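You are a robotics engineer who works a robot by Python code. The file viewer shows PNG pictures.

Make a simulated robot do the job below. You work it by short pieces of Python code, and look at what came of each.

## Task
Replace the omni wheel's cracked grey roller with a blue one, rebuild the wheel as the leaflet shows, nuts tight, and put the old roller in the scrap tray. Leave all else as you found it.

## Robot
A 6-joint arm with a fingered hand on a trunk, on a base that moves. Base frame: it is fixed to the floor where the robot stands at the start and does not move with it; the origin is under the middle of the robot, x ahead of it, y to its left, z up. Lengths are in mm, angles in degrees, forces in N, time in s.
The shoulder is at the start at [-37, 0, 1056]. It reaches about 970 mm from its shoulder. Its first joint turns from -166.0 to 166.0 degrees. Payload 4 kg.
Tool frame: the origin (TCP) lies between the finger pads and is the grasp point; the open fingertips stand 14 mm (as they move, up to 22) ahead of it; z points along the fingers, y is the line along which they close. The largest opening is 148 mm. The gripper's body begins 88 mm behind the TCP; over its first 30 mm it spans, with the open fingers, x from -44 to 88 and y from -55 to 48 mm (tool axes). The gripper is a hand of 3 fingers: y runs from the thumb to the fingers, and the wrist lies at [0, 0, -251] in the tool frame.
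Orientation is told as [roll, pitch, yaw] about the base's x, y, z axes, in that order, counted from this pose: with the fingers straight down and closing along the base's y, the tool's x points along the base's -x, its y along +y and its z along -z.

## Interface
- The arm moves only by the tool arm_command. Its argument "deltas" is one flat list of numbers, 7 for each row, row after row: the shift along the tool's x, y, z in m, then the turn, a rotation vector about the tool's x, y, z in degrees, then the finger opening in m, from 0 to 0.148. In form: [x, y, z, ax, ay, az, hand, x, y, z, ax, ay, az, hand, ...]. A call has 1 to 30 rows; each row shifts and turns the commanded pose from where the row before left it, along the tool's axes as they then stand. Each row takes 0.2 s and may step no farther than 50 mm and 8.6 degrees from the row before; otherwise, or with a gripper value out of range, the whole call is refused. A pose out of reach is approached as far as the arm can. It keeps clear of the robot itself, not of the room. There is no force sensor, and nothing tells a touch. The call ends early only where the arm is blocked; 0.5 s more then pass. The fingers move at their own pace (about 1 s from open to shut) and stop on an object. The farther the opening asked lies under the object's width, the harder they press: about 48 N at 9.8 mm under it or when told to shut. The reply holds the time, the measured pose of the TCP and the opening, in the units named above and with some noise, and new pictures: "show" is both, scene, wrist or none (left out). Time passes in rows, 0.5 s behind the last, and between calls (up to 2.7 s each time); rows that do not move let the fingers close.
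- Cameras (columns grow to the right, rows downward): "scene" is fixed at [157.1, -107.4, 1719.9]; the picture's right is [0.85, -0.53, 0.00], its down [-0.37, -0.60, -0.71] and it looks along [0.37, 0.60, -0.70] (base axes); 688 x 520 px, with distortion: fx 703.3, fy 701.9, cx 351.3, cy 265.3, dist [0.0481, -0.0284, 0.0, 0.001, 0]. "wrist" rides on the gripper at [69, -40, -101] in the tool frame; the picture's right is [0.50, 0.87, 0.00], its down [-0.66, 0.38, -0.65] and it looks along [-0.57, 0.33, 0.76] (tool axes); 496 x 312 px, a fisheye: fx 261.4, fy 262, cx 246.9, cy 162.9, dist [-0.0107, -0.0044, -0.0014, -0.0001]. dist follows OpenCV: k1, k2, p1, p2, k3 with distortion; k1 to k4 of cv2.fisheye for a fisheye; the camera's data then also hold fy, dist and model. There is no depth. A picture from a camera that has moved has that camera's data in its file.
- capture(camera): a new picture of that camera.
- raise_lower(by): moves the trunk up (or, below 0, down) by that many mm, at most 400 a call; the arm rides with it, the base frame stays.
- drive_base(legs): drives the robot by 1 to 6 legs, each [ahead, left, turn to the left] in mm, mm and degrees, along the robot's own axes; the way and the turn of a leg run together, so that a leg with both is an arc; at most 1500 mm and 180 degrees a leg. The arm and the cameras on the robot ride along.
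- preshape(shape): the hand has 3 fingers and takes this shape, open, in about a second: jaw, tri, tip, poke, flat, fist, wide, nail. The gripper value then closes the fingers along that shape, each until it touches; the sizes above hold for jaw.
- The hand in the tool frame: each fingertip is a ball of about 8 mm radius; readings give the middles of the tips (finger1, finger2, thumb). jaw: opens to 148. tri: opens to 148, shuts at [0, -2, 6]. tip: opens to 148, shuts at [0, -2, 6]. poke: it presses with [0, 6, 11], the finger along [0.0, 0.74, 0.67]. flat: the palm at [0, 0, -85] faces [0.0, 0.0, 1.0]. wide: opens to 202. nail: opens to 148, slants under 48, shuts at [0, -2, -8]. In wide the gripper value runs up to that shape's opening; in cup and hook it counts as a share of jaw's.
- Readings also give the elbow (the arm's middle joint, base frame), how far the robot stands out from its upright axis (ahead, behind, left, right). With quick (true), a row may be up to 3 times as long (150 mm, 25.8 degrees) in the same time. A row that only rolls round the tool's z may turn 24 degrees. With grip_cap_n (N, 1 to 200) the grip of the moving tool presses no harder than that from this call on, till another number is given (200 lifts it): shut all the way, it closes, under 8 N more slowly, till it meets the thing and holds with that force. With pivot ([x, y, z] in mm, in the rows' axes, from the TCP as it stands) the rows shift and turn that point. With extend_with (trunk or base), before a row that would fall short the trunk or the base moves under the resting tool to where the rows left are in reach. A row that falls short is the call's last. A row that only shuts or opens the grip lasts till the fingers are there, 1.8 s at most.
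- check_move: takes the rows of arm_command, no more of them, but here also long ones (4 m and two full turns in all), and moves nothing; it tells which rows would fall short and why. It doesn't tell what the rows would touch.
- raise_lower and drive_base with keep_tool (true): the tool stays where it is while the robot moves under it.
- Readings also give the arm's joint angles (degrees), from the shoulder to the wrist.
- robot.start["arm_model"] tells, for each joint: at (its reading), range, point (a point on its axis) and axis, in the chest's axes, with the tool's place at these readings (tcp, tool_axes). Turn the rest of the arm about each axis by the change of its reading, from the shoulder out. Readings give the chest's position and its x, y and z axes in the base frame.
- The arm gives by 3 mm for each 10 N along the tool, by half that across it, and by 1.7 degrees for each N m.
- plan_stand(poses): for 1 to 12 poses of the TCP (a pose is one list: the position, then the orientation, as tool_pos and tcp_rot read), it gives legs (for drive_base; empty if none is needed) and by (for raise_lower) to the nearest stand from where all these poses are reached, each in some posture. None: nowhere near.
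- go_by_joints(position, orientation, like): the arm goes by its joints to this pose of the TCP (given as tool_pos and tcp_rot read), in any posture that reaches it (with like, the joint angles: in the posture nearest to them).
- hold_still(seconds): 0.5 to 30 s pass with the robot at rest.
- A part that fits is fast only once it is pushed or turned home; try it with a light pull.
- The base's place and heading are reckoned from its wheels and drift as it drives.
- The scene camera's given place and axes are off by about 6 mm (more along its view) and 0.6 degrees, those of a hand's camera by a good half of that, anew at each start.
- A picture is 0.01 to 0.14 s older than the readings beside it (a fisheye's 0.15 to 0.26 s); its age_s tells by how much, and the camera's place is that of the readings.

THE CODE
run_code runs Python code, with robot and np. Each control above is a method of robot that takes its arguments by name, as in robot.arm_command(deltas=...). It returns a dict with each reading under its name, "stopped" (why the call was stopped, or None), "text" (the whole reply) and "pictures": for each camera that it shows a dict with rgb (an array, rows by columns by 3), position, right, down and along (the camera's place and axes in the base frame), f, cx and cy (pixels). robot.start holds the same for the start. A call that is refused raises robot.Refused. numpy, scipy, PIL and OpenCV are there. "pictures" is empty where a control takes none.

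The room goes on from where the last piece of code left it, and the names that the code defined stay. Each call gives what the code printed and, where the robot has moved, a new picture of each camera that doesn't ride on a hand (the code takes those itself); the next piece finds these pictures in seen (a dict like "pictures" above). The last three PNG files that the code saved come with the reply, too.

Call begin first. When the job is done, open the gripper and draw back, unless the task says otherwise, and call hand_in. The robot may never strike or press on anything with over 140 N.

Request:
begin()

```text
The code runs in /workdir/runs/start0.
time: 0.0
tool_pos: [386.1, -89.2, 1014.2]
tcp_rot: [0.0, 0.0, 0.0]
grip_width: 147.9
shape: jaw
fingertips: [[71.2, 41.2, 5.9], [-70.8, 40.7, 6.5], [0.1, -82.3, 6.3]]
joint angles: [13.2, 2.4, 0.0, 109.2, 2.7, 58.5, -104.4]
elbow: [78.7, -13.4, 1412.4]
trunk travel left (down, up): [-208.0, 109.0]
robot x, y, heading: [4.6, 4.6, -0.0]
stands out: [468.0, 307.0, 338.0, 260.0]
chest position: [-67.2, 0.2, 1060.8]
chest axes: [[0.9844, 0.0, -0.1759], [0.0, 1.0, 0.0], [0.1759, 0.0, 0.9844]]
at 0 s; pictures: scene
```

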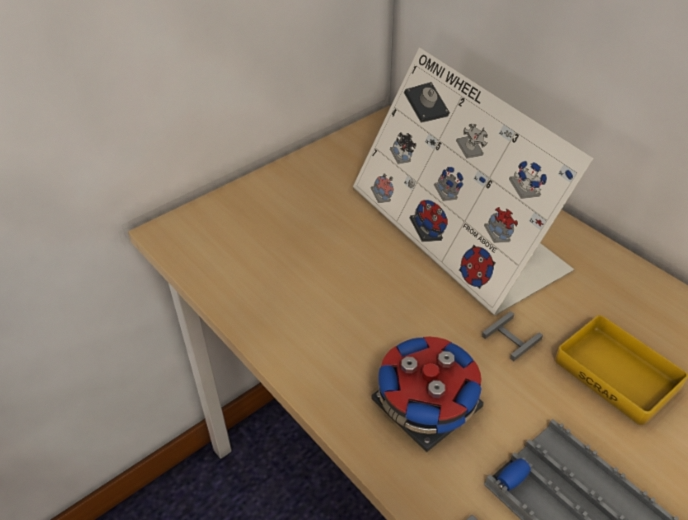

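```python
from PIL import Image
import json
for k,v in robot.start.items():
    if k!='pictures': print(k, v)
for k,p in robot.start['pictures'].items():
    print(k,{a:b for a,b in p.items() if a!='rgb'})
r=robot.capture(camera='wrist')
p=r['pictures']['wrist']
print({a:b for a,b in p.items() if a!='rgb'})
Image.fromarray(p['rgb']).resize((1488,936),Image.BICUBIC).save('w.png')
s=robot.start['pictures']['scene']['rgb']
Image.fromarray(s).crop((340,30,620,320)).resize((1120,1160),Image.LANCZOS).save('s1.png')
Image.fromarray(s).crop((350,290,688,520)).resize((1352,920),Image.LANCZOS).save('s2.png')
```

```text
stopped None
text time: 0.0
tool_pos: [386.1, -89.2, 1014.2]
tcp_rot: [0.0, 0.0, 0.0]
grip_width: 147.9
shape: jaw
fingertips: [[71.2, 41.2, 5.9], [-70.8, 40.7, 6.5], [0.1, -82.3, 6.3]]
joint angles: [13.2, 2.4, 0.0, 109.2, 2.7, 58.5, -104.4]
elbow: [78.7, -13.4, 1412.4]
trunk travel left (down, up): [-208.0, 109.0]
robot x, y, heading: [4.6, 4.6, -0.0]
stands out: [468.0, 307.0, 338.0, 260.0]
chest position: [-67.2, 0.2, 1060.8]
chest axes: [[0.9844, 0.0, -0.1759], [0.0, 1.0, 0.0], [0.1759, 0.0, 0.9844]]
time 0.0
tool_pos [386.1, -89.2, 1014.2]
tcp_rot [0.0, 0.0, 0.0]
grip_width 147.9
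shape jaw
fingertips [[71.2, 41.2, 5.9], [-70.8, 40.7, 6.5], [0.1, -82.3, 6.3]]
joint angles [13.2, 2.4, 0.0, 109.2, 2.7, 58.5, -104.4]
elbow [78.7, -13.4, 1412.4]
trunk travel left (down, up) [-208.0, 109.0]
robot x, y, heading [4.6, 4.6, -0.0]
stands out [468.0, 307.0, 338.0, 260.0]
chest position [-67.2, 0.2, 1060.8]
chest axes [[0.9844, 0.0, -0.1759], [0.0, 1.0, 0.0], [0.1759, 0.0, 0.9844]]
arm_model {'at': [13.18, 2.42, 0.0, 109.25, 2.7, 58.49, -104.4], 'range': [[-164.0, 164.0], [-84.0, 118.0], [0.0, 0.0], [2.0, 147.0], [-164.0, 164.0], [-115.0, 115.0], [-172.0, 172.0]], 'point': [[30.0, 0.0, -167.5], [30.0, 0.0, 0.0], [34.6, -1.1, 112.2], [82.4, -12.3, 372.5], [196.1, -38.9, 367.0], [408.8, -88.7, 280.2], [421.1, -88.7, 211.3]], 'axis': [[0.0, 0.0, -1.0], [0.2281, 0.9736, 0.0], [0.0, 0.0, 0.0], [0.2281, 0.9736, 0.0], [0.9048, -0.212, -0.3692], [0.2448, 0.9686, 0.0438], [0.176, 0.0, -0.9844]], 'slides': [False, False, False, False, False, False, False], 'tcp': [452.9, -88.7, 33.4], 'tool_axes': [[-0.9844, 0.0001, -0.176], [0.0, 1.0, 0.0], [0.176, 0.0, -0.9844]]}
scene {'position': array([ 157.1, -107.4, 1719.9]), 'right': array([ 0.8511, -0.525 ,  0.    ]), 'down': array([-0.3694, -0.5989, -0.7105]), 'along': array([ 0.373 ,  0.6047, -0.7037]), 'f': 703.3, 'cx': 351.3, 'cy': 265.3, 'fy': 701.9, 'dist': array([ 0.0481, -0.0284,  0.    ,  0.001 ,  0.    ]), 'model': 'radial', 'age_s': 0.041}
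wrist {'position': array([ 316.3, -128. , 1116. ]), 'right': array([-4.997e-01,  8.663e-01,  6.000e-04]), 'down': array([0.6554, 0.3776, 0.6541]), 'along': array([ 0.5663,  0.3272, -0.7565]), 'f': 261.4, 'cx': 246.9, 'cy': 162.9, 'fy': 262.0, 'dist': array([-0.0107, -0.0044, -0.0014, -0.0001]), 'model': 'fisheye', 'age_s': 0.256}
{'position': array([ 316.3, -128. , 1116. ]), 'right': array([-4.997e-01,  8.663e-01,  6.000e-04]), 'down': array([0.6554, 0.3776, 0.6541]), 'along': array([ 0.5663,  0.3272, -0.7565]), 'f': 261.4, 'cx': 246.9, 'cy': 162.9, 'fy': 262.0, 'dist': array([-0.0107, -0.0044, -0.0014, -0.0001]), 'model': 'fisheye', 'age_s': 0.256}
at 0 s; pictures: w.png, s1.png, s2.png
```

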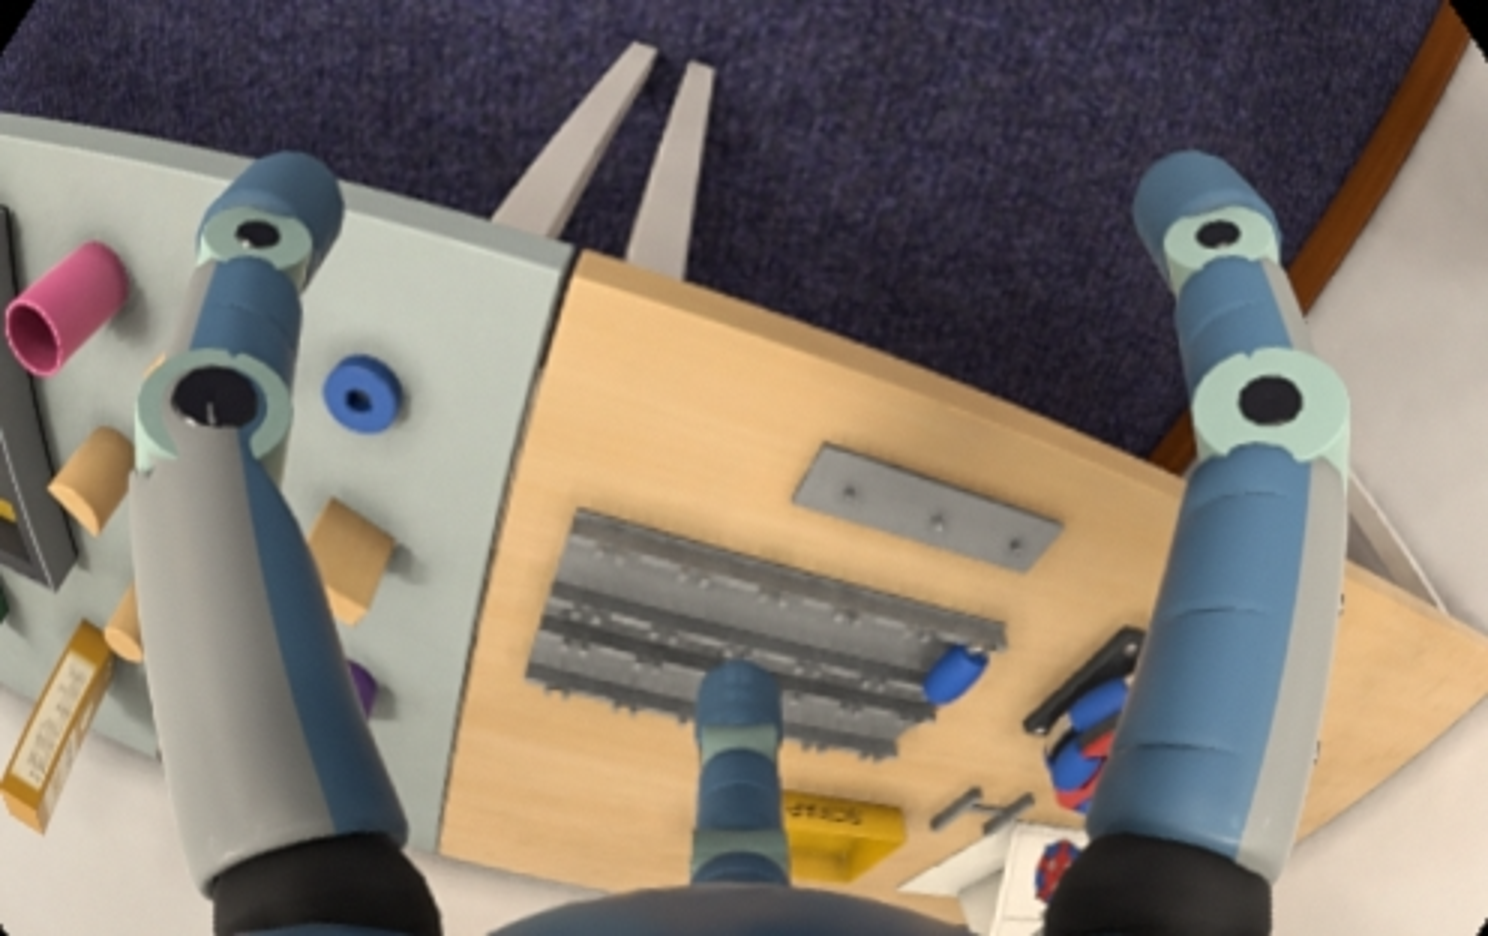

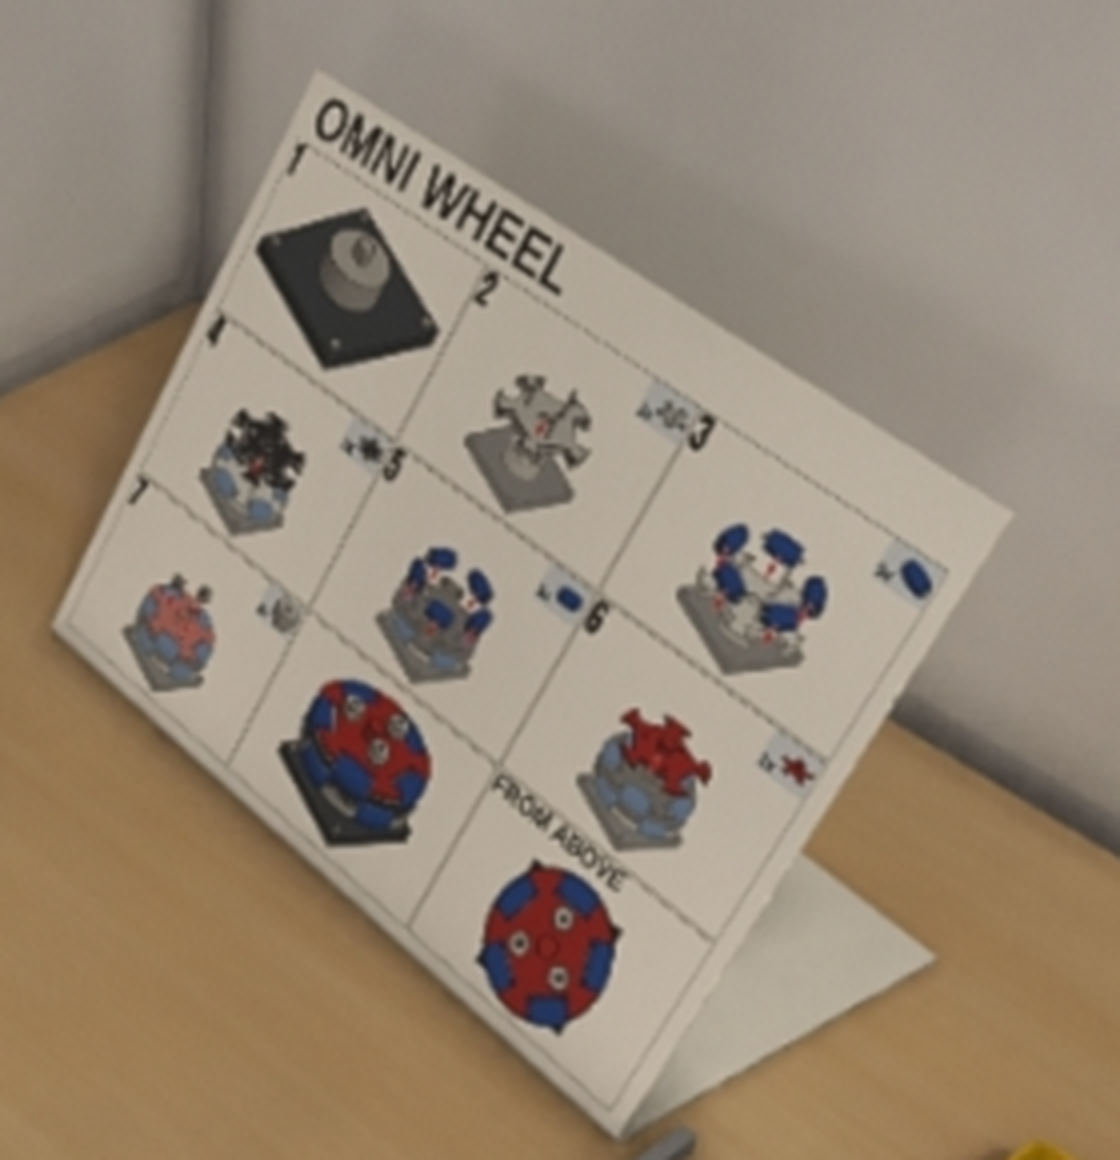

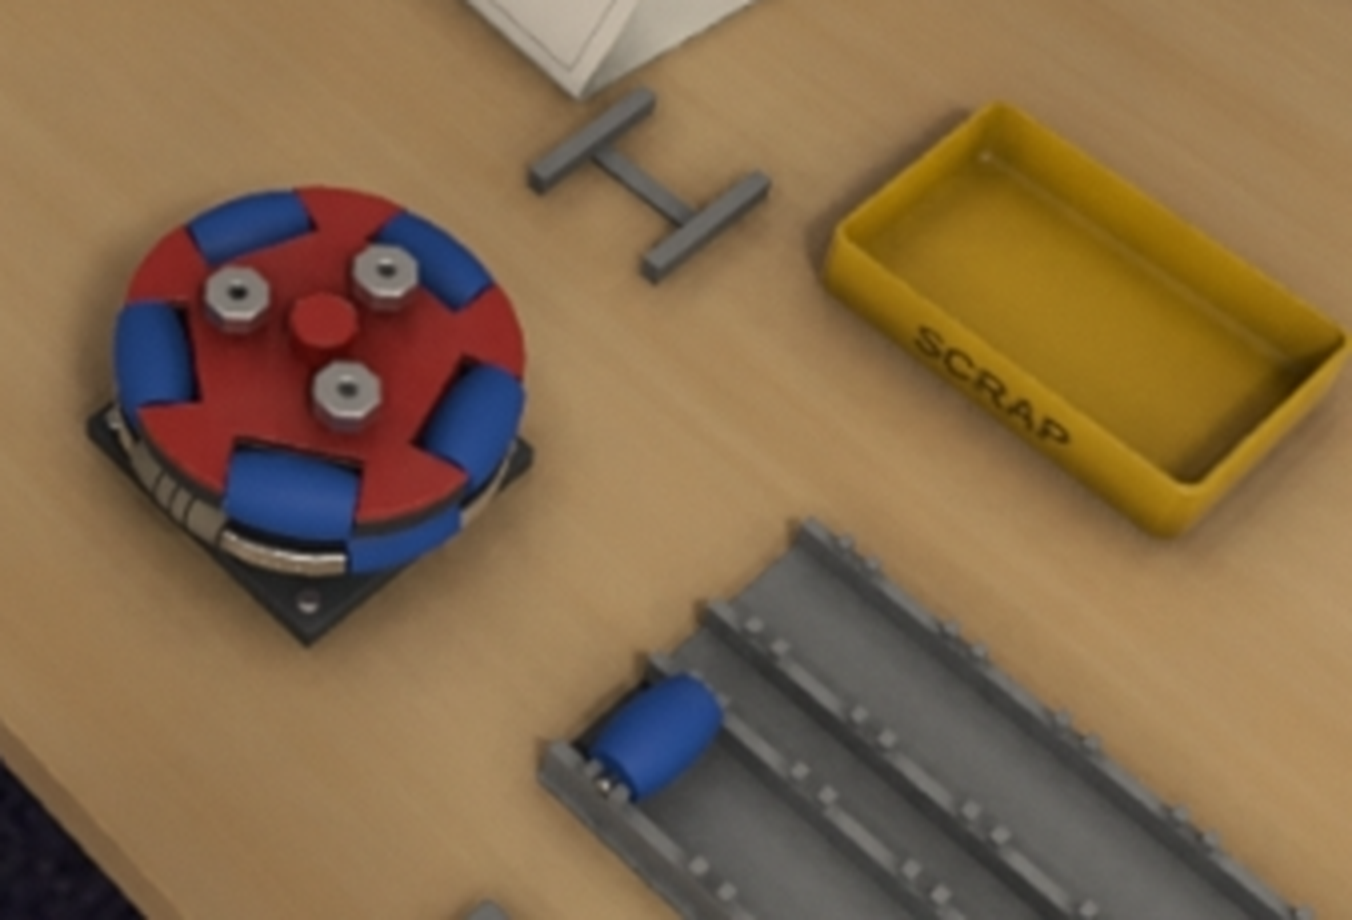

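```python
import cv2, numpy as np
from scipy.spatial.transform import Rotation as Rot
from PIL import Image, ImageDraw
np.set_printoptions(precision=1, suppress=True, linewidth=160)
R0=np.diag([-1.,1,-1])
def rpy2R(rpy): return Rot.from_euler('xyz',rpy,degrees=True).as_matrix()@R0
def R2rpy(R): return Rot.from_matrix(R@R0.T).as_euler('xyz',degrees=True)
def camR(p):
    M=np.array([p['right'],p['down'],p['along']],float).T
    U,_,Vt=np.linalg.svd(M); return U@Vt
def ray(p,uv):
    K=np.array([[p['f'],0,p['cx']],[0,p['fy'],p['cy']],[0,0,1.]])
    uv=np.array(uv,float).reshape(-1,1,2)
    if p['model']=='fisheye': n=cv2.fisheye.undistortPoints(uv,K,np.array(p['dist'],float))
    else: n=cv2.undistortPoints(uv,K,np.array(p['dist'],float))
    n=n.reshape(-1,2); d=np.c_[n,np.ones(len(n))]@camR(p).T
    d/=np.linalg.norm(d,axis=1)[:,None]
    return d if len(d)>1 else d[0]
def proj(p,X):
    X=np.array(X,float).reshape(-1,3); c=(X-p['position'])@camR(p)
    if p['model']=='fisheye':
        r=np.hypot(c[:,0],c[:,1]); th=np.arctan2(r,c[:,2]); k=p['dist']
        td=th*(1+k[0]*th**2+k[1]*th**4+k[2]*th**6+k[3]*th**8)
        s=td/np.maximum(r,1e-9); x=c[:,0]*s; y=c[:,1]*s
    else:
        x=c[:,0]/c[:,2]; y=c[:,1]/c[:,2]; k=p['dist']; r2=x*x+y*y
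        f=1+k[0]*r2+k[1]*r2**2+k[4]*r2**3
        x,y=x*f+2*k[2]*x*y+k[3]*(r2+2*x*x), y*f+k[2]*(r2+2*y*y)+2*k[3]*x*y
    o=np.c_[p['f']*x+p['cx'],p['fy']*y+p['cy']]
    return o if len(o)>1 else o[0]
def onz(p,uv,z):
    d=np.atleast_2d(ray(p,uv)); t=(z-p['position'][2])/d[:,2]
    o=p['position']+d*t[:,None]
    return o if len(o)>1 else o[0]
def tri(obs):
    A=np.zeros((3,3)); b=np.zeros(3)
    for p,uv in obs:
        d=ray(p,uv); M=np.eye(3)-np.outer(d,d); A+=M; b+=M@p['position']
    X=np.linalg.solve(A,b)
    return X,[np.round(proj(p,X)-np.array(uv),1) for p,uv in obs]
S0=robot.start['pictures']['scene']; W0=p
print(tri([(S0,(514,474)),(W0,(955/3,675/3))]))
print(tri([(S0,(350+540/4,290+180/4)),(W0,(1032/3,797/3))]))
print(tri([(S0,(350+650/4,290+268/4)),(W0,(976/3,792/3))]))
print(tri([(S0,(350+555/4,290+745/4)),(W0,(1003/3,625/3))]))
```

```text
(array([601.5, 193.1, 830.4]), [array([-2.3,  0.3]), array([-1.4,  0.8])])
(array([733.8, 414.8, 816.1]), [array([-2.8,  0.5]), array([-1.4,  0.8])])
(array([746.5, 357. , 813. ]), [array([-1.3,  0.1]), array([-0.7,  0.4])])
(array([579.5, 220.8, 798.3]), [array([-5.5,  1.4]), array([-3.2,  2.4])])
at 0 s; pictures: none, as the robot has not moved
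```

```python
def ortho(p,cx,cy,z,half=100,res=0.25,hy=None):
    # top view: image up = +x, image left = +y
    hy=hy or half
    xs=np.arange(cx+half,cx-half,-res); ys=np.arange(cy+hy,cy-hy,-res)
    Y,X=np.meshgrid(ys,xs)
    uv=proj(p,np.c_[X.ravel(),Y.ravel(),np.full(X.size,z)]).reshape(X.shape+(2,)).astype(np.float32)
    return cv2.remap(p['rgb'],uv[...,0],uv[...,1],cv2.INTER_CUBIC)
def grid(im,cx,cy,half,res,step=50,hy=None):
    hy=hy or half
    I=Image.fromarray(im); d=ImageDraw.Draw(I)
    for x in np.arange(np.ceil((cx-half)/step)*step,cx+half,step):
        v=(cx+half-x)/res; d.line([(0,v),(12,v)],fill=(255,255,0)); d.text((14,v-5),'%d'%x,fill=(255,255,0))
        for y in np.arange(np.ceil((cy-hy)/step)*step,cy+hy,step):
            u=(cy+hy-y)/res; d.line([(u-3,v),(u+3,v)],fill=(0,255,0)); d.line([(u,v-3),(u,v+3)],fill=(0,255,0))
    for y in np.arange(np.ceil((cy-hy)/step)*step,cy+hy,step):
        u=(cy+hy-y)/res; d.line([(u,0),(u,12)],fill=(255,255,0)); d.text((u-8,14),'%d'%y,fill=(255,255,0))
    return I
grid(ortho(S0,700,300,800,400,0.8,550),700,300,400,0.8,50,550).save('a.png')
grid(ortho(W0,700,100,800,400,0.8,550),700,100,400,0.8,50,550).save('b.png')
print(onz(S0,(431,371),880))
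```

```text
[585.8 364.5 880. ]
at 0 s; pictures: a.png, b.png
```

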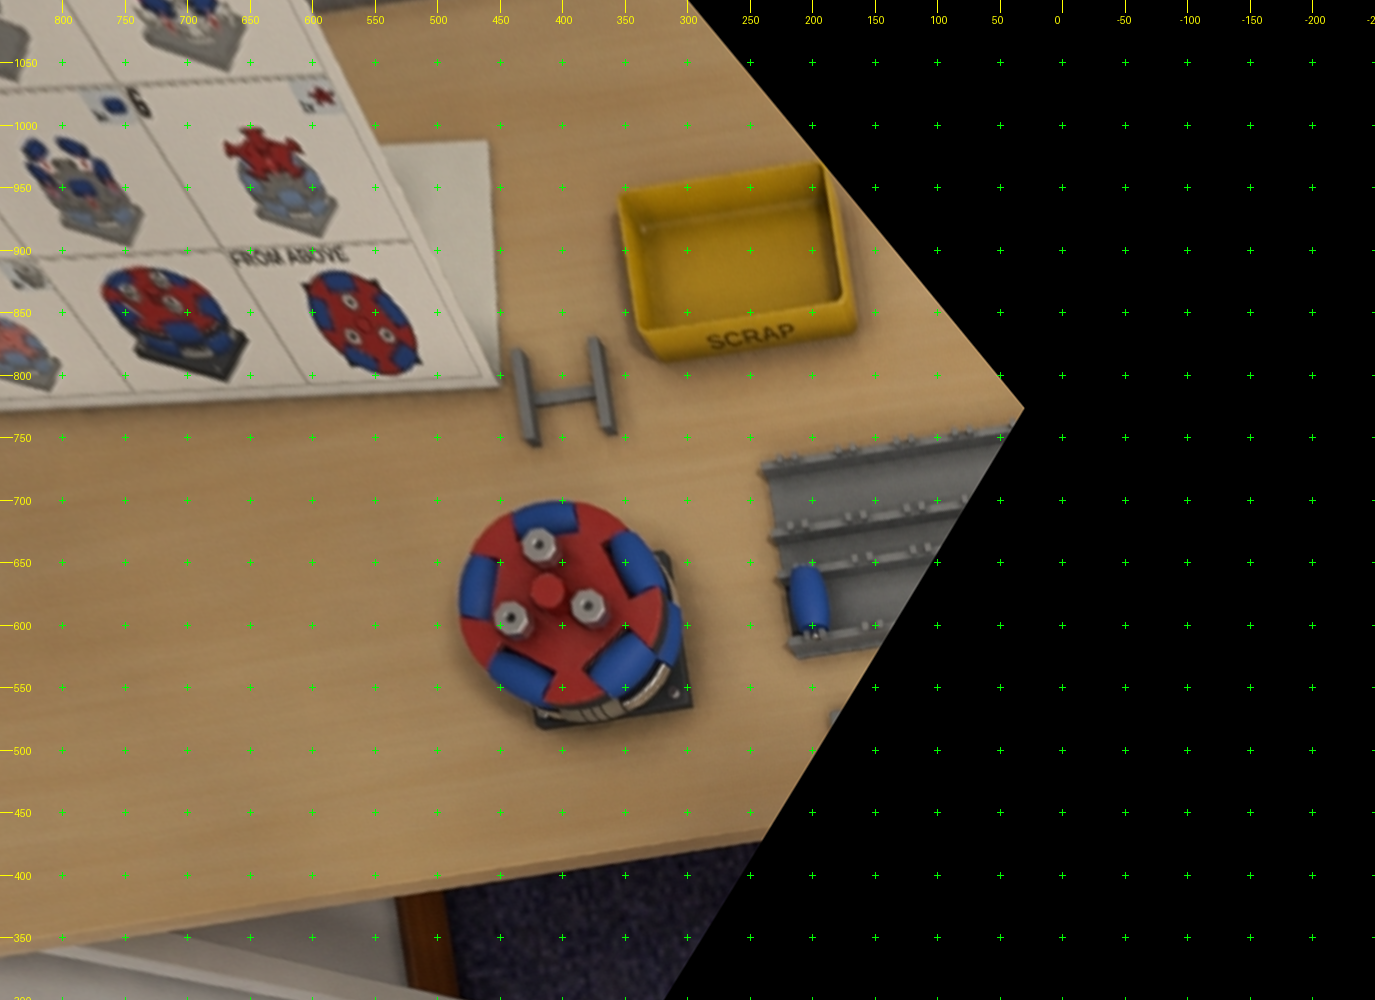

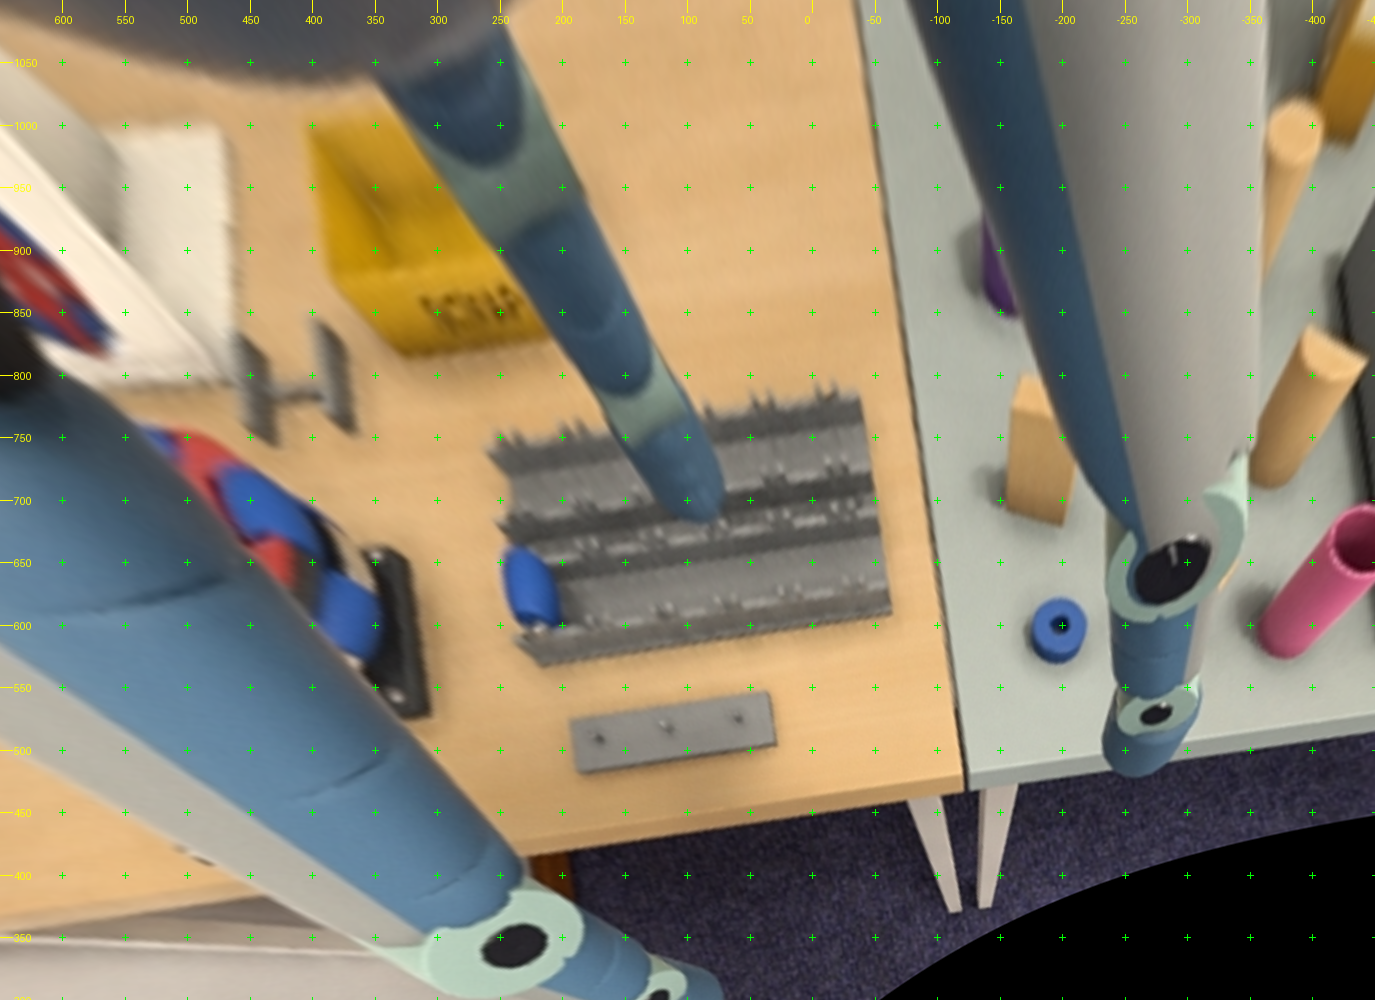

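```python
poses=[[590,365,850,0,0,0],[590,365,980,0,0,0],[620,200,830,0,0,0],[650,-30,830,0,0,0],[515,60,820,0,0,0],[860,250,880,0,0,0],[785,395,850,0,0,0],[785,395,950,0,0,0]]
print(robot.plan_stand(poses=poses)['text'])
print(robot.plan_stand(poses=poses[:5])['text'])
```

```text
legs: [[300.0, 225.0, 0.0]]
by: 100.0
legs: [[150.0, 75.0, 0.0]]
by: 0.0
at 0 s; pictures: scene
```

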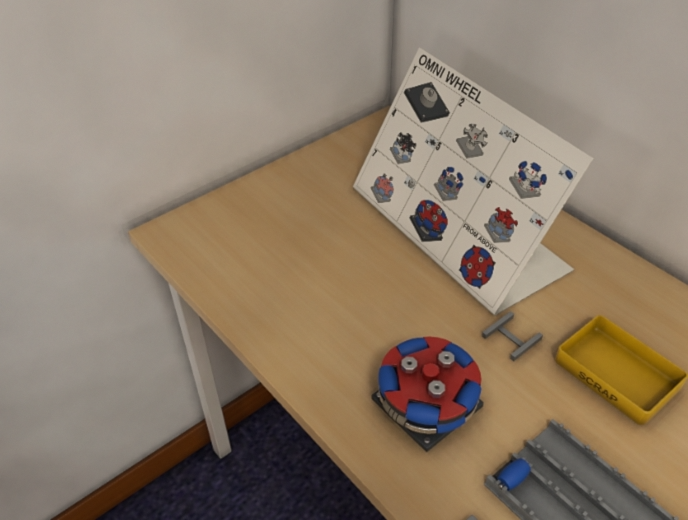

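```python
AM=robot.start['arm_model']
from scipy.optimize import least_squares
JI=[0,1,3,4,5,6]
def fk(q):
    T=np.eye(4)
    for i in JI:
        a=np.array(AM['axis'][i]); a=a/np.linalg.norm(a); pt=np.array(AM['point'][i])
        Rr=Rot.from_rotvec(a*np.radians(q[i]-AM['at'][i])).as_matrix()
        M=np.eye(4); M[:3,:3]=Rr; M[:3,3]=pt-Rr@pt; T=T@M
    return T[:3,:3]@np.array(AM['tcp'])+T[:3,3], T[:3,:3]@np.array(AM['tool_axes']).T
last=dict(robot.start)
def ik(P,R,q0=None,st=None):
    st=st or last
    C=np.array(st['chest axes']).T; c=np.array(st['chest position'])
    Pc=C.T@(np.array(P)-c); Rc=C.T@R
    q0=np.array(q0 if q0 is not None else st['joint angles'],float)
    lo=np.array([AM['range'][i][0] for i in JI]); hi=np.array([AM['range'][i][1] for i in JI])
    def f(x):
        q=np.zeros(7); q[JI]=x; p_,R_=fk(q)
        return np.r_[p_-Pc, 200*Rot.from_matrix(R_@Rc.T).as_rotvec()]
    s=least_squares(f,np.clip(q0[JI],lo+1e-3,hi-1e-3),bounds=(lo,hi))
    q=np.zeros(7); q[JI]=s.x
    return q,np.linalg.norm(s.fun)
print(ik(last['tool_pos'],rpy2R(last['tcp_rot'])))
CMD={'P':np.array(last['tool_pos'],float),'R':rpy2R(last['tcp_rot']),'g':0.148}
def upd(r):
    global last
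    last=r; return r
def sync():
    CMD['P']=np.array(last['tool_pos'],float); CMD['R']=rpy2R(last['tcp_rot'])
def mkrows(P0,R0_,P1,R1,g,step=40,astep=8):
    rv=Rot.from_matrix(R0_.T@R1).as_rotvec(); ang=np.degrees(np.linalg.norm(rv))
    n=int(max(1,np.ceil(np.linalg.norm(P1-P0)/step-1e-6),np.ceil(ang/astep-1e-6)))
    rows=[];R=R0_.copy(); dR=Rot.from_rotvec(rv/n).as_matrix()
    for i in range(n):
        d=R.T@((P1-P0)/n)/1000
        rows.append(list(d)+list(np.degrees(rv/n))+[g]); R=R@dR
    return rows
def send(rows,**kw):
    r=None
    for i in range(0,len(rows),30):
        r=upd(robot.arm_command(deltas=[float(x) for row in rows[i:i+30] for x in row],**kw))
        if r['stopped']:
            print('STOPPED',r['stopped']); print(r['text']); sync(); return r
    for row in rows:
        CMD['P']=CMD['P']+CMD['R']@np.array(row[:3])*1000
        CMD['R']=CMD['R']@Rot.from_rotvec(np.radians(row[3:6])).as_matrix(); CMD['g']=row[6]
    return r
def st():
    e=np.array(last['tool_pos'])-CMD['P']
    print('t',last['time'],'pos',last['tool_pos'],'rot',last['tcp_rot'],'w',last['grip_width'],'err',e,'q',last['joint angles'])
def go(P=None,rpy=None,g=None,step=40,astep=8,R=None,v=True,**kw):
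    P1=CMD['P'] if P is None else np.array(P,float)
    R1=R if R is not None else (CMD['R'] if rpy is None else rpy2R(rpy))
    g=CMD['g'] if g is None else g/1000
    r=send(mkrows(CMD['P'],CMD['R'],P1,R1,g,step,astep),**kw)
    if v: st()
    return r
def cap(c='wrist'):
    r=robot.capture(camera=c); return r['pictures'][c]
def save(p,name,k=3,box=None):
    I=Image.fromarray(p['rgb'])
    if box: I=I.crop(box)
    I.resize((int(I.width*k),int(I.height*k)),Image.BICUBIC).save(name)
r=go([300,-150,1050]); print(r['text'])
```

```text
(array([  13.2,    2.6,    0. ,  108.9,    2.7,   58.6, -104.4]), np.float64(2.4170534012802447e-13))
t 1.1 pos [300.3, -148.2, 1051.6] rot [-0.1, -0.2, 0.0] w 147.9 err [0.3 1.8 1.6] q [27.4, -8.5, 0.0, 116.9, 5.5, 62.5, -119.6]
time: 1.1
tool_pos: [300.3, -148.2, 1051.6]
tcp_rot: [-0.1, -0.2, 0.0]
grip_width: 147.9
shape: jaw
fingertips: [[71.2, 41.2, 5.9], [-70.8, 40.7, 6.5], [0.1, -82.3, 6.3]]
joint angles: [27.4, -8.5, 0.0, 116.9, 5.5, 62.5, -119.6]
elbow: [15.4, 10.2, 1428.9]
joints allow a turn about the tool's z of: [290.0, -50.0]
trunk travel left (down, up): [-208.0, 109.0]
robot x, y, heading: [4.6, 4.6, -0.0]
stands out: [382.0, 307.0, 338.0, 260.0]
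chest position: [-67.2, 0.2, 1060.8]
chest axes: [[0.9844, 0.0, -0.1759], [0.0, 1.0, 0.0], [0.1759, 0.0, 0.9844]]
at 1 s; pictures: scene
```

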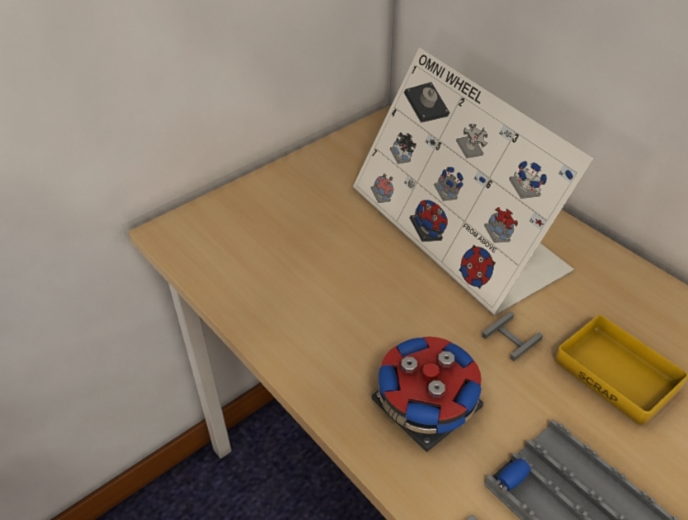

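```python
def roll(a,g=None,step=20,**kw):
    # a: change of yaw-like (ccw from above positive when the tool points down)
    n=int(np.ceil(abs(a)/step)); g=CMD['g'] if g is None else g/1000
    return send([[0,0,0,0,0,-a/n,g]]*n,**kw)
go([380,-150,1050])
roll(-150); st(); p1=cap(); save(p1,'a.png',2.5)
roll(-60); st(); p2=cap(); save(p2,'b.png',2.5)
```

```text
t 2.0 pos [378.3, -152.2, 1051.9] rot [0.0, 0.1, 0.0] w 147.9 err [-1.7 -2.2  1.9] q [22.5, 2.5, 0.0, 103.1, 4.2, 65.3, -114.0]
t 4.0 pos [379.4, -148.4, 1050.4] rot [-0.1, -0.1, -150.2] w 147.9 err [-0.6  1.6  0.4] q [22.2, 2.4, 0.0, 103.5, 4.2, 65.0, 36.4]
t 5.1 pos [379.8, -148.4, 1050.4] rot [0.0, 0.1, 149.8] w 147.9 err [-0.2  1.6  0.4] q [22.2, 2.3, 0.0, 103.8, 4.3, 64.6, 96.5]
at 5 s; pictures: scene, a.png, b.png
```

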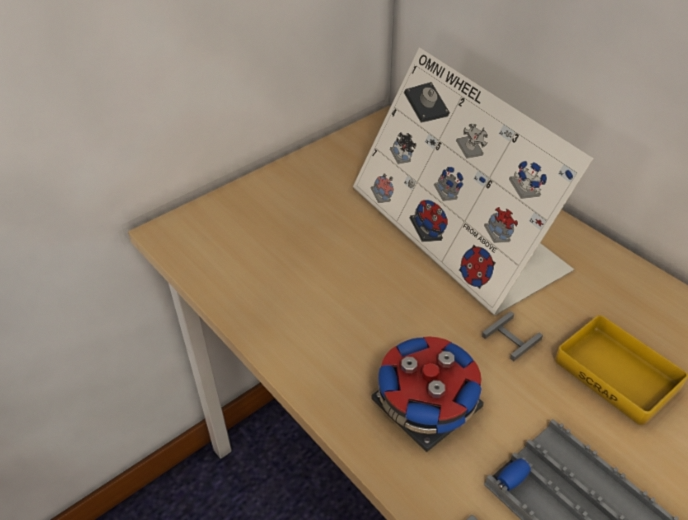

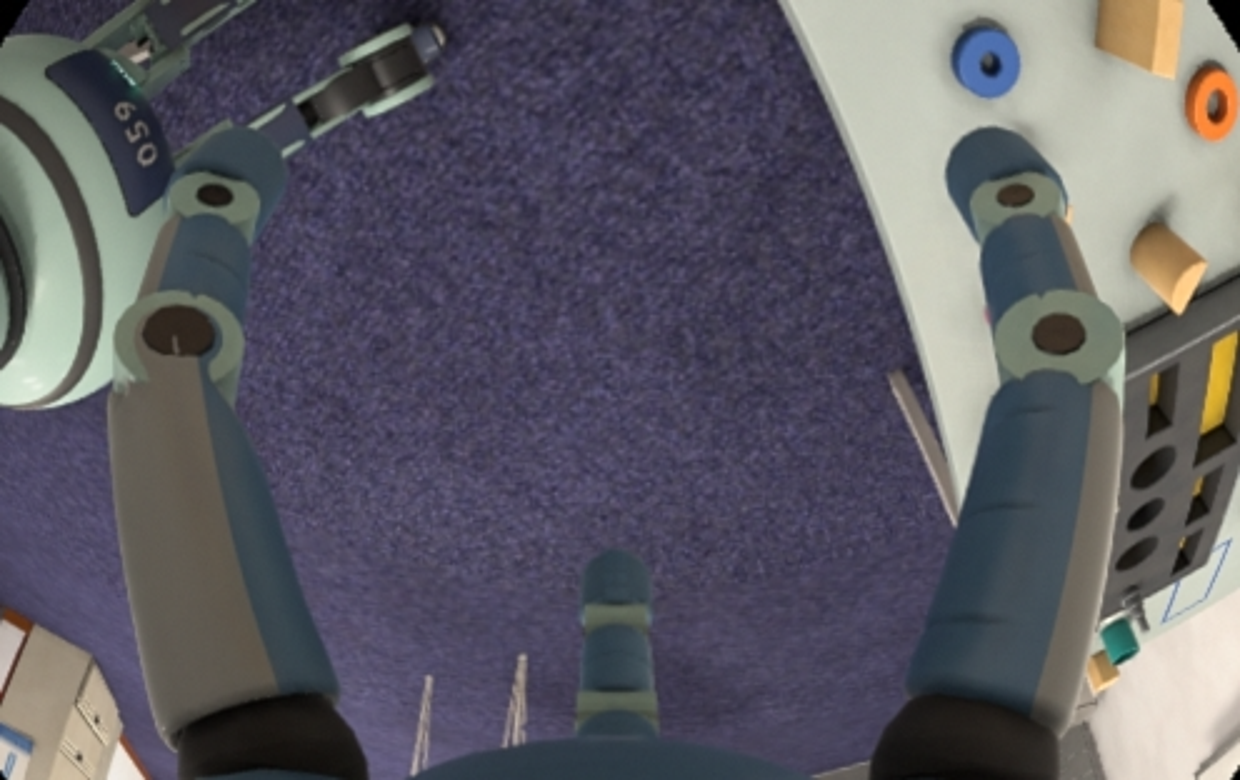

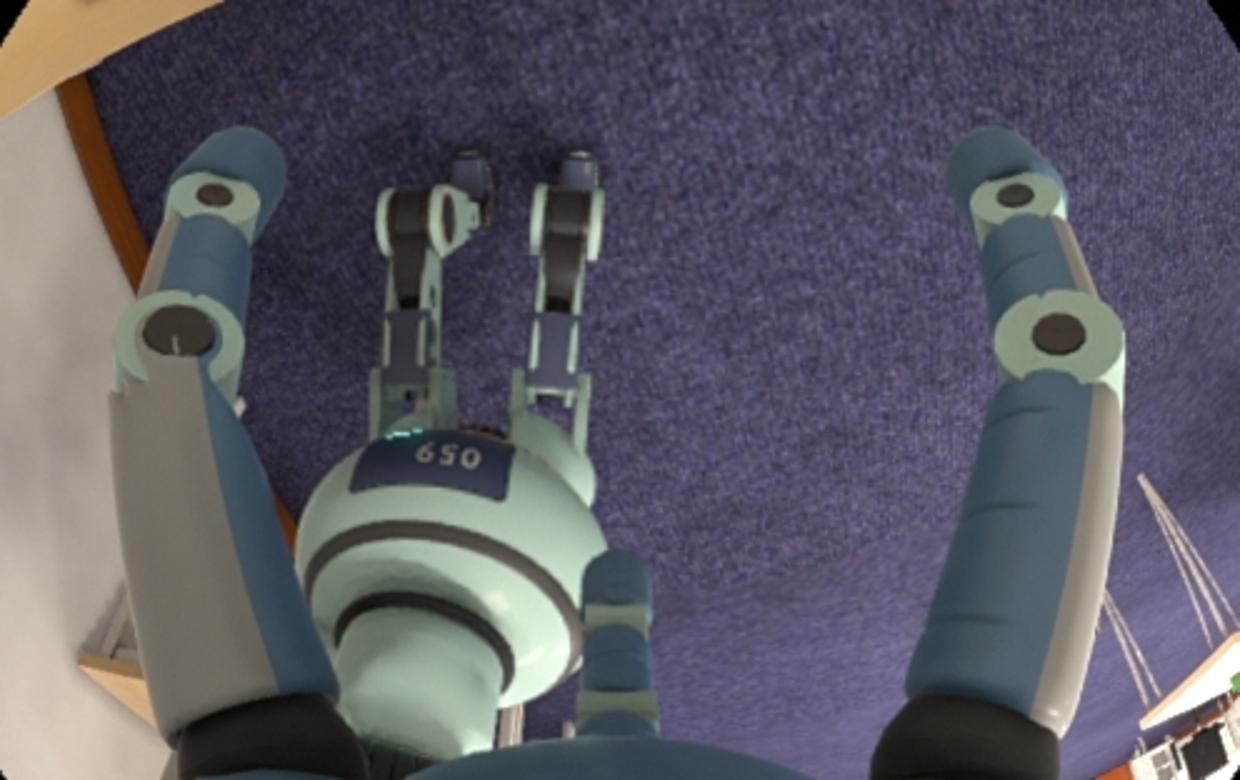

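```python
print(tri([(p1,(137/2.5,133/2.5)),(p2,(448/2.5,457/2.5))]))
print(tri([(p1,(400/2.5,62/2.5)),(p2,(567/2.5,200/2.5))]))
print(tri([(p1,(440/2.5,35/2.5)),(p2,(580/2.5,153/2.5))]))
print(tri([(p1,(133/2.5,213/2.5)),(p2,(505/2.5,500/2.5))]))
print(tri([(p1,(120/2.5,68/2.5)),(p2,(400/2.5,435/2.5))]))
print(onz(p2,(100/2.5,45/2.5),800),onz(p2,(220/2.5,0),800))
```

```text
(array([ -4.8,  39. , 677.3]), [array([-0.3,  6.5]), array([-4.3, -3.7])])
(array([ -0.4, -54.8,  38.7]), [array([-0.3,  0.7]), array([-0.4, -0.6])])
(array([ -35.5,  -53.2, -352.8]), [array([-0.4,  1.5]), array([-1.1, -1.1])])
(array([-117. ,   -2.6,  635.8]), [array([-0.2,  5.8]), array([-3.8, -3.5])])
(array([ 31. ,  88. , 683.5]), [array([0.8, 8.2]), array([-6.4, -3.6])])
[457.6 176.2 800. ] [459.   74.1 800. ]
at 5 s; pictures: none, as the robot has not moved
```

```python
def wait(n=2,**kw): return send([[0,0,0,0,0,0,CMD['g']]]*n,**kw)
def look():
    wait(2); return cap()
p2=look(); save(p2,'a.png',2.5)
go([400,60,1050]); p3=look(); save(p3,'b.png',2.5)
```

```text
t 7.2 pos [397.7, 60.9, 1049.3] rot [0.1, 0.2, 150.1] w 147.9 err [-2.3  0.9 -0.7] q [-9.1, 1.2, 0.0, 104.5, -2.1, 64.2, 129.9]
at 8 s; pictures: scene, a.png, b.png
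```

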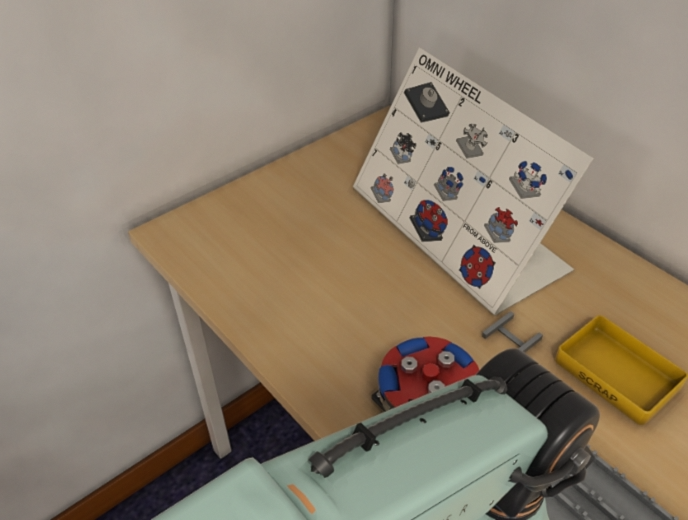

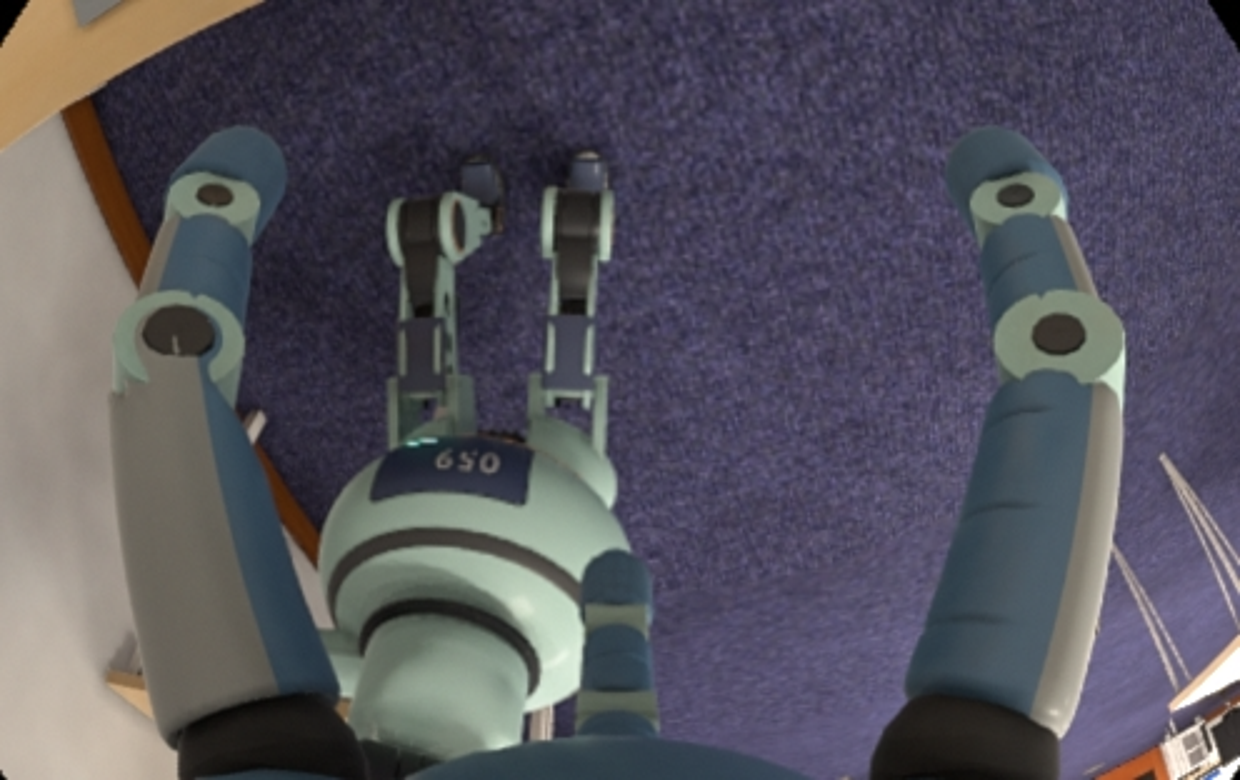

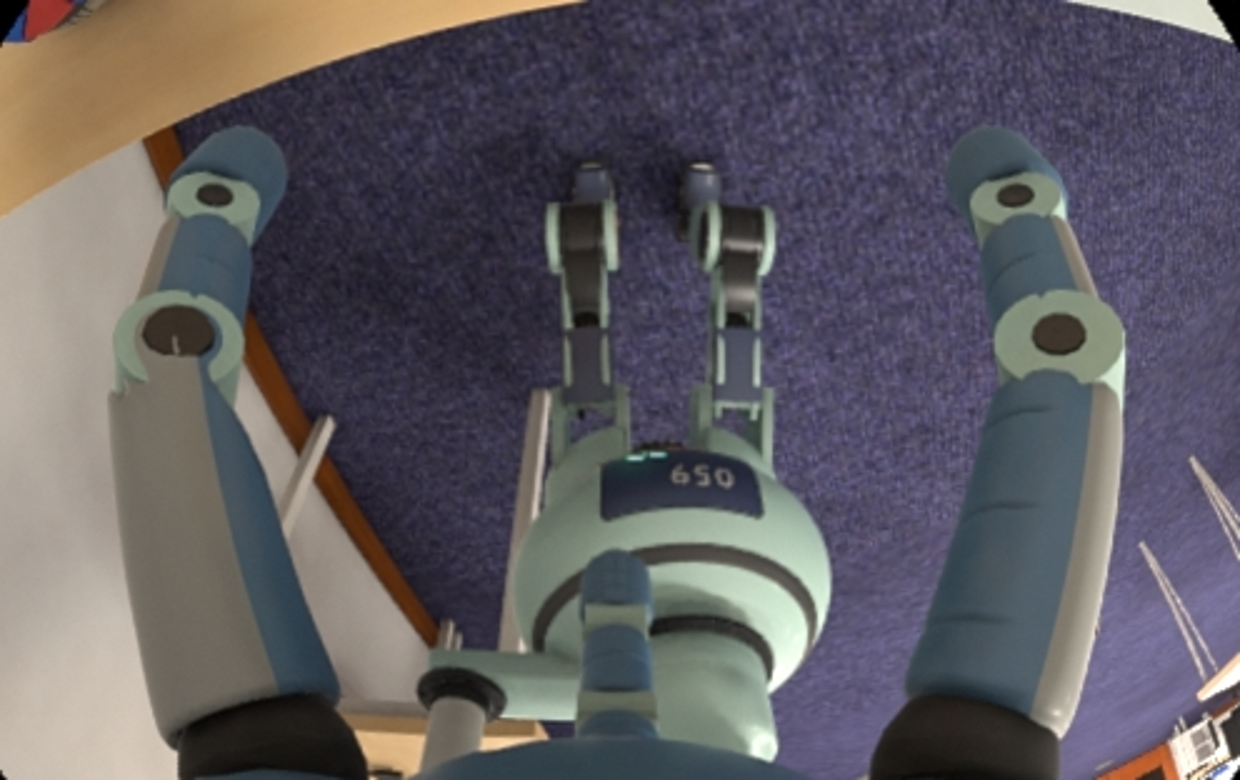

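```python
print(tri([(p2,(468/2.5,462/2.5)),(p3,(703/2.5,476/2.5))]))
print(tri([(p2,(577/2.5,193/2.5)),(p3,(742/2.5,208/2.5))]))
print(tri([(p2,(588/2.5,153/2.5)),(p3,(701/2.5,165/2.5))]))
print(tri([(p2,(422/2.5,441/2.5)),(p3,(647/2.5,456/2.5))]))
def reach(bx,by,hd,pts,dz=0):
    Rz=Rot.from_euler('z',hd,degrees=True).as_matrix()
    for P in pts:
        Pl=Rz.T@(np.array(P,float)-[bx,by,dz])
        q,e=ik(Pl,rpy2R([0,0,-100]),q0=[0,20,0,80,0,60,0],st=robot.start)
        print(P,q,round(e,1), proj(S0,Pl))
pts=[[590,365,850],[590,365,1000],[620,200,830],[650,-30,830],[740,-20,830],[515,60,820],[850,250,900],[785,395,850],[785,395,950]]
for b in [(180,250,-20),(220,250,-20),(150,300,-30)]:
    print(b); reach(*b,pts)
```

```text
(array([ 53.3, -17. , 753.6]), [array([ 0. , -0.4]), array([-0. ,  0.4])])
(array([151. , -99.1, 388.8]), [array([ 0. , -0.3]), array([-0. ,  0.3])])
(array([ 72.7, -95.8,   1.7]), [array([-0. ,  0.1]), array([ 0. , -0.1])])
(array([ 52.4,  32. , 726.8]), [array([ 0. , -0.3]), array([-0. ,  0.3])])
(180, 250, -20)
[590, 365, 850] [-33.9  22.1   0.  113.5  -9.5  36.3  51.1] 0.0 [330.9 529.1]
[590, 365, 1000] [-35.9   8.4   0.  105.5  -7.   58.1  49.1] 0.0 [328.2 468.7]
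[620, 200, 830] [-12.8  25.4   0.  109.1  -3.8  35.7  25.6] 0.0 [452.8 600.9]
[650, -30, 830] [10.3 37.2  0.  84.4  2.4 48.4 -1.8] 0.0 [650.1 718.7]
[740, -20, 830] [ 5.6 48.6  0.  60.8  1.1 60.5  4. ] 0.0 [671.4 641.3]
[515, 60, 820] [  8.9  20.9   0.  120.8   3.3  28.3  -1.7] 0.0 [512.5 776.6]
[850, 250, 900] [-19.7  56.8   0.   33.2  -3.4  80.5  30. ] 0.0 [517.9 417.5]
[785, 395, 850] [-32.4  47.5   0.   62.4  -6.2  61.6  44.9] 0.0 [400.7 413.4]
[785, 395, 950] [-33.3  41.7   0.   56.8  -5.8  73.1  44.6] 0.0 [404.3 371.6]
(220, 250, -20)
[590, 365, 850] [-35.2  18.3   0.  121.2 -10.8  32.6  53.9] 0.0 [310.3 553.9]
[590, 365, 1000] [-37.4   3.2   0.  113.   -7.4  55.9  51.2] 0.0 [304.7 495.1]
[620, 200, 830] [-12.1  21.4   0.  117.2  -4.   31.5  25.3] 0.0 [434.5 629. ]
[650, -30, 830] [12.5 33.1  0.  93.2  3.1 43.9 -4.6] 0.0 [635.4 753.6]
[740, -20, 830] [ 7.2 42.6  0.  73.1  1.6 54.2  2. ] 0.0 [658.4 671.5]
[515, 60, 820] [ 11.8  18.    0.  127.4   4.9  24.8  -6.2] 0.0 [493.  814.8]
[850, 250, 900] [-19.6  45.6   0.   55.7  -3.6  69.2  30.6] 0.0 [503.2 437.8]
[785, 395, 850] [-33.2  41.2   0.   75.4  -6.7  55.1  46.7] 0.0 [384.3 432.3]
[785, 395, 950] [-34.2  34.4   0.   70.7  -6.2  66.6  46.2] 0.0 [386.7 390.9]
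(150, 300, -30)
[590, 365, 850] [-36.6  24.3   0.  109.8  -9.8  38.2  53.8] 0.0 [321.7 510. ]
[590, 365, 1000] [-38.6  11.1   0.  101.9  -7.3  59.3  51.9] 0.0 [317.8 448.7]
[620, 200, 830] [-17.1  29.5   0.  101.   -4.6  39.9  30.4] 0.0 [447.5 557.2]
[650, -30, 830] [ 3.3 44.7  0.  68.8  0.7 56.4  6.3] 0.0 [640.9 630. ]
[740, -20, 830] [-1.5 60.9  0.  35.3 -0.3 73.7 11.5] 0.0 [648.1 557.9]
[515, 60, 820] [  3.2  25.8   0.  110.2   1.   33.9   6.1] 0.0 [528.2 706.9]
[850, 250, 900] [-25.5  67.6   0.   12.1  -4.4  88.7  35.1] 11.2 [482.1 377. ]
[785, 395, 850] [-37.3  51.6   0.   55.3  -6.7  65.3  49.7] 0.0 [369.9 390.6]
[785, 395, 950] [-38.3  46.4   0.   48.8  -6.4  77.   49.3] 0.0 [371.2 348.5]
at 8 s; pictures: none, as the robot has not moved
```

```python
d=ray(p3,(460/2.5,690/2.5)); t=(290-p3['position'][1])/d[1]; print(p3['position']+t*d)
d=ray(p3,(440/2.5,660/2.5)); t=(320-p3['position'][1])/d[1]; print(p3['position']+t*d)
pts=[[590,365,850],[590,365,1000],[620,200,830],[650,-30,830],[740,-20,830],[515,60,820],[860,250,880],[785,395,850],[785,395,950],[560,580,850]]
for b in [(200,220,-35),(220,220,-40),(220,250,-35)]:
    print(b); reach(*b,pts)
```

```text
[-407.6  290.   755.7]
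[-381.9  320.   720. ]
(200, 220, -35)
[590, 365, 850] [-52.6  22.5   0.  117.2 -14.1  35.   73.8] 0.0 [220.7 512.2]
[590, 365, 1000] [-55.5   8.2   0.  109.2  -9.9  57.3  70.5] 0.0 [203.8 451. ]
[620, 200, 830] [-30.4  23.8   0.  114.7  -9.4  33.2  47.8] 0.0 [347.2 547.9]
[650, -30, 830] [-5.7 33.2  0.  92.6 -1.4 44.2 16.6] 0.0 [532.6 601.4]
[740, -20, 830] [-10.6  43.4   0.   71.7  -2.3  54.9  21.7] 0.0 [540.4 531. ]
[515, 60, 820] [ -7.4  18.1   0.  126.9  -3.1  25.1  20.1] 0.0 [424.3 687. ]
[860, 250, 880] [-36.8  54.1   0.   44.7  -6.3  73.1  48.2] 0.0 [381.  370.8]
[785, 395, 850] [-50.   46.2   0.   69.2  -9.1  58.4  64.3] 0.0 [271.4 389.3]
[785, 395, 950] [-51.2  39.9   0.   64.1  -8.4  69.8  63.7] 0.0 [265.7 347.1]
[560, 580, 850] [-77.   34.7   0.  100.6 -14.5  43.2  97.4] 0.0 [ 70.4 472.2]
(220, 220, -40)
[590, 365, 850] [-58.2  21.1   0.  121.5 -15.9  33.1  81.2] 0.0 [185.1 526.5]
[590, 365, 1000] [-61.4   6.    0.  113.3 -10.7  56.3  77. ] 0.0 [163.3 466. ]
[620, 200, 830] [-34.9  22.1   0.  119.  -11.2  31.1  54.1] 0.0 [315.7 551.3]
[650, -30, 830] [-9.3 31.2  0.  96.9 -2.4 42.  21. ] 0.0 [501.1 587.9]
[740, -20, 830] [-14.6  40.8   0.   77.4  -3.2  52.   26.4] 0.0 [504.9 517.8]
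[515, 60, 820] [-10.6  16.6   0.  130.2  -4.7  23.3  24.7] 0.0 [400.  683.1]
[860, 250, 880] [-41.7  49.4   0.   55.4  -7.3  67.8  54. ] 0.0 [339.6 371.3]
[785, 395, 850] [-55.3  43.5   0.   76.1 -10.2  55.   70.7] 0.0 [230.2 397.9]
[785, 395, 950] [-56.7  36.8   0.   71.3  -9.2  66.6  69.9] 0.0 [221.4 355.8]
[560, 580, 850] [-83.3  33.8   0.  104.7 -15.3  41.3 104.9] 0.0 [ 25.9 498.6]
(220, 250, -35)
[590, 365, 850] [-49.4  19.3   0.  122.5 -14.4  32.4  71.2] 0.0 [233.  535.2]
[590, 365, 1000] [-52.4   4.    0.  114.2  -9.7  55.9  67.4] 0.0 [217.4 475.2]
[620, 200, 830] [-26.2  21.9   0.  117.9  -8.5  31.4  43.1] 0.0 [362.9 572.2]
[650, -30, 830] [-1.8 32.9  0.  93.  -0.5 44.  12.1] 0.0 [554.3 628.8]
[740, -20, 830] [-7.3 42.6  0.  73.2 -1.6 54.2 18. ] 0.0 [560.8 554.6]
[515, 60, 820] [ -2.   17.8   0.  127.3  -0.8  24.8  12.7] 0.0 [444.4 718.9]
[860, 250, 880] [-34.2  49.1   0.   54.4  -6.1  68.2  46. ] 0.0 [395.3 387.9]
[785, 395, 850] [-47.7  41.9   0.   77.3  -9.2  54.3  62.6] 0.0 [283.1 406.5]
[785, 395, 950] [-49.   35.    0.   72.6  -8.4  65.9  61.9] 0.0 [278.2 364.6]
[560, 580, 850] [-75.9  30.7   0.  108.2 -15.5  39.6  97.7] 0.0 [ 78.8 493.2]
at 8 s; pictures: none, as the robot has not moved
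```

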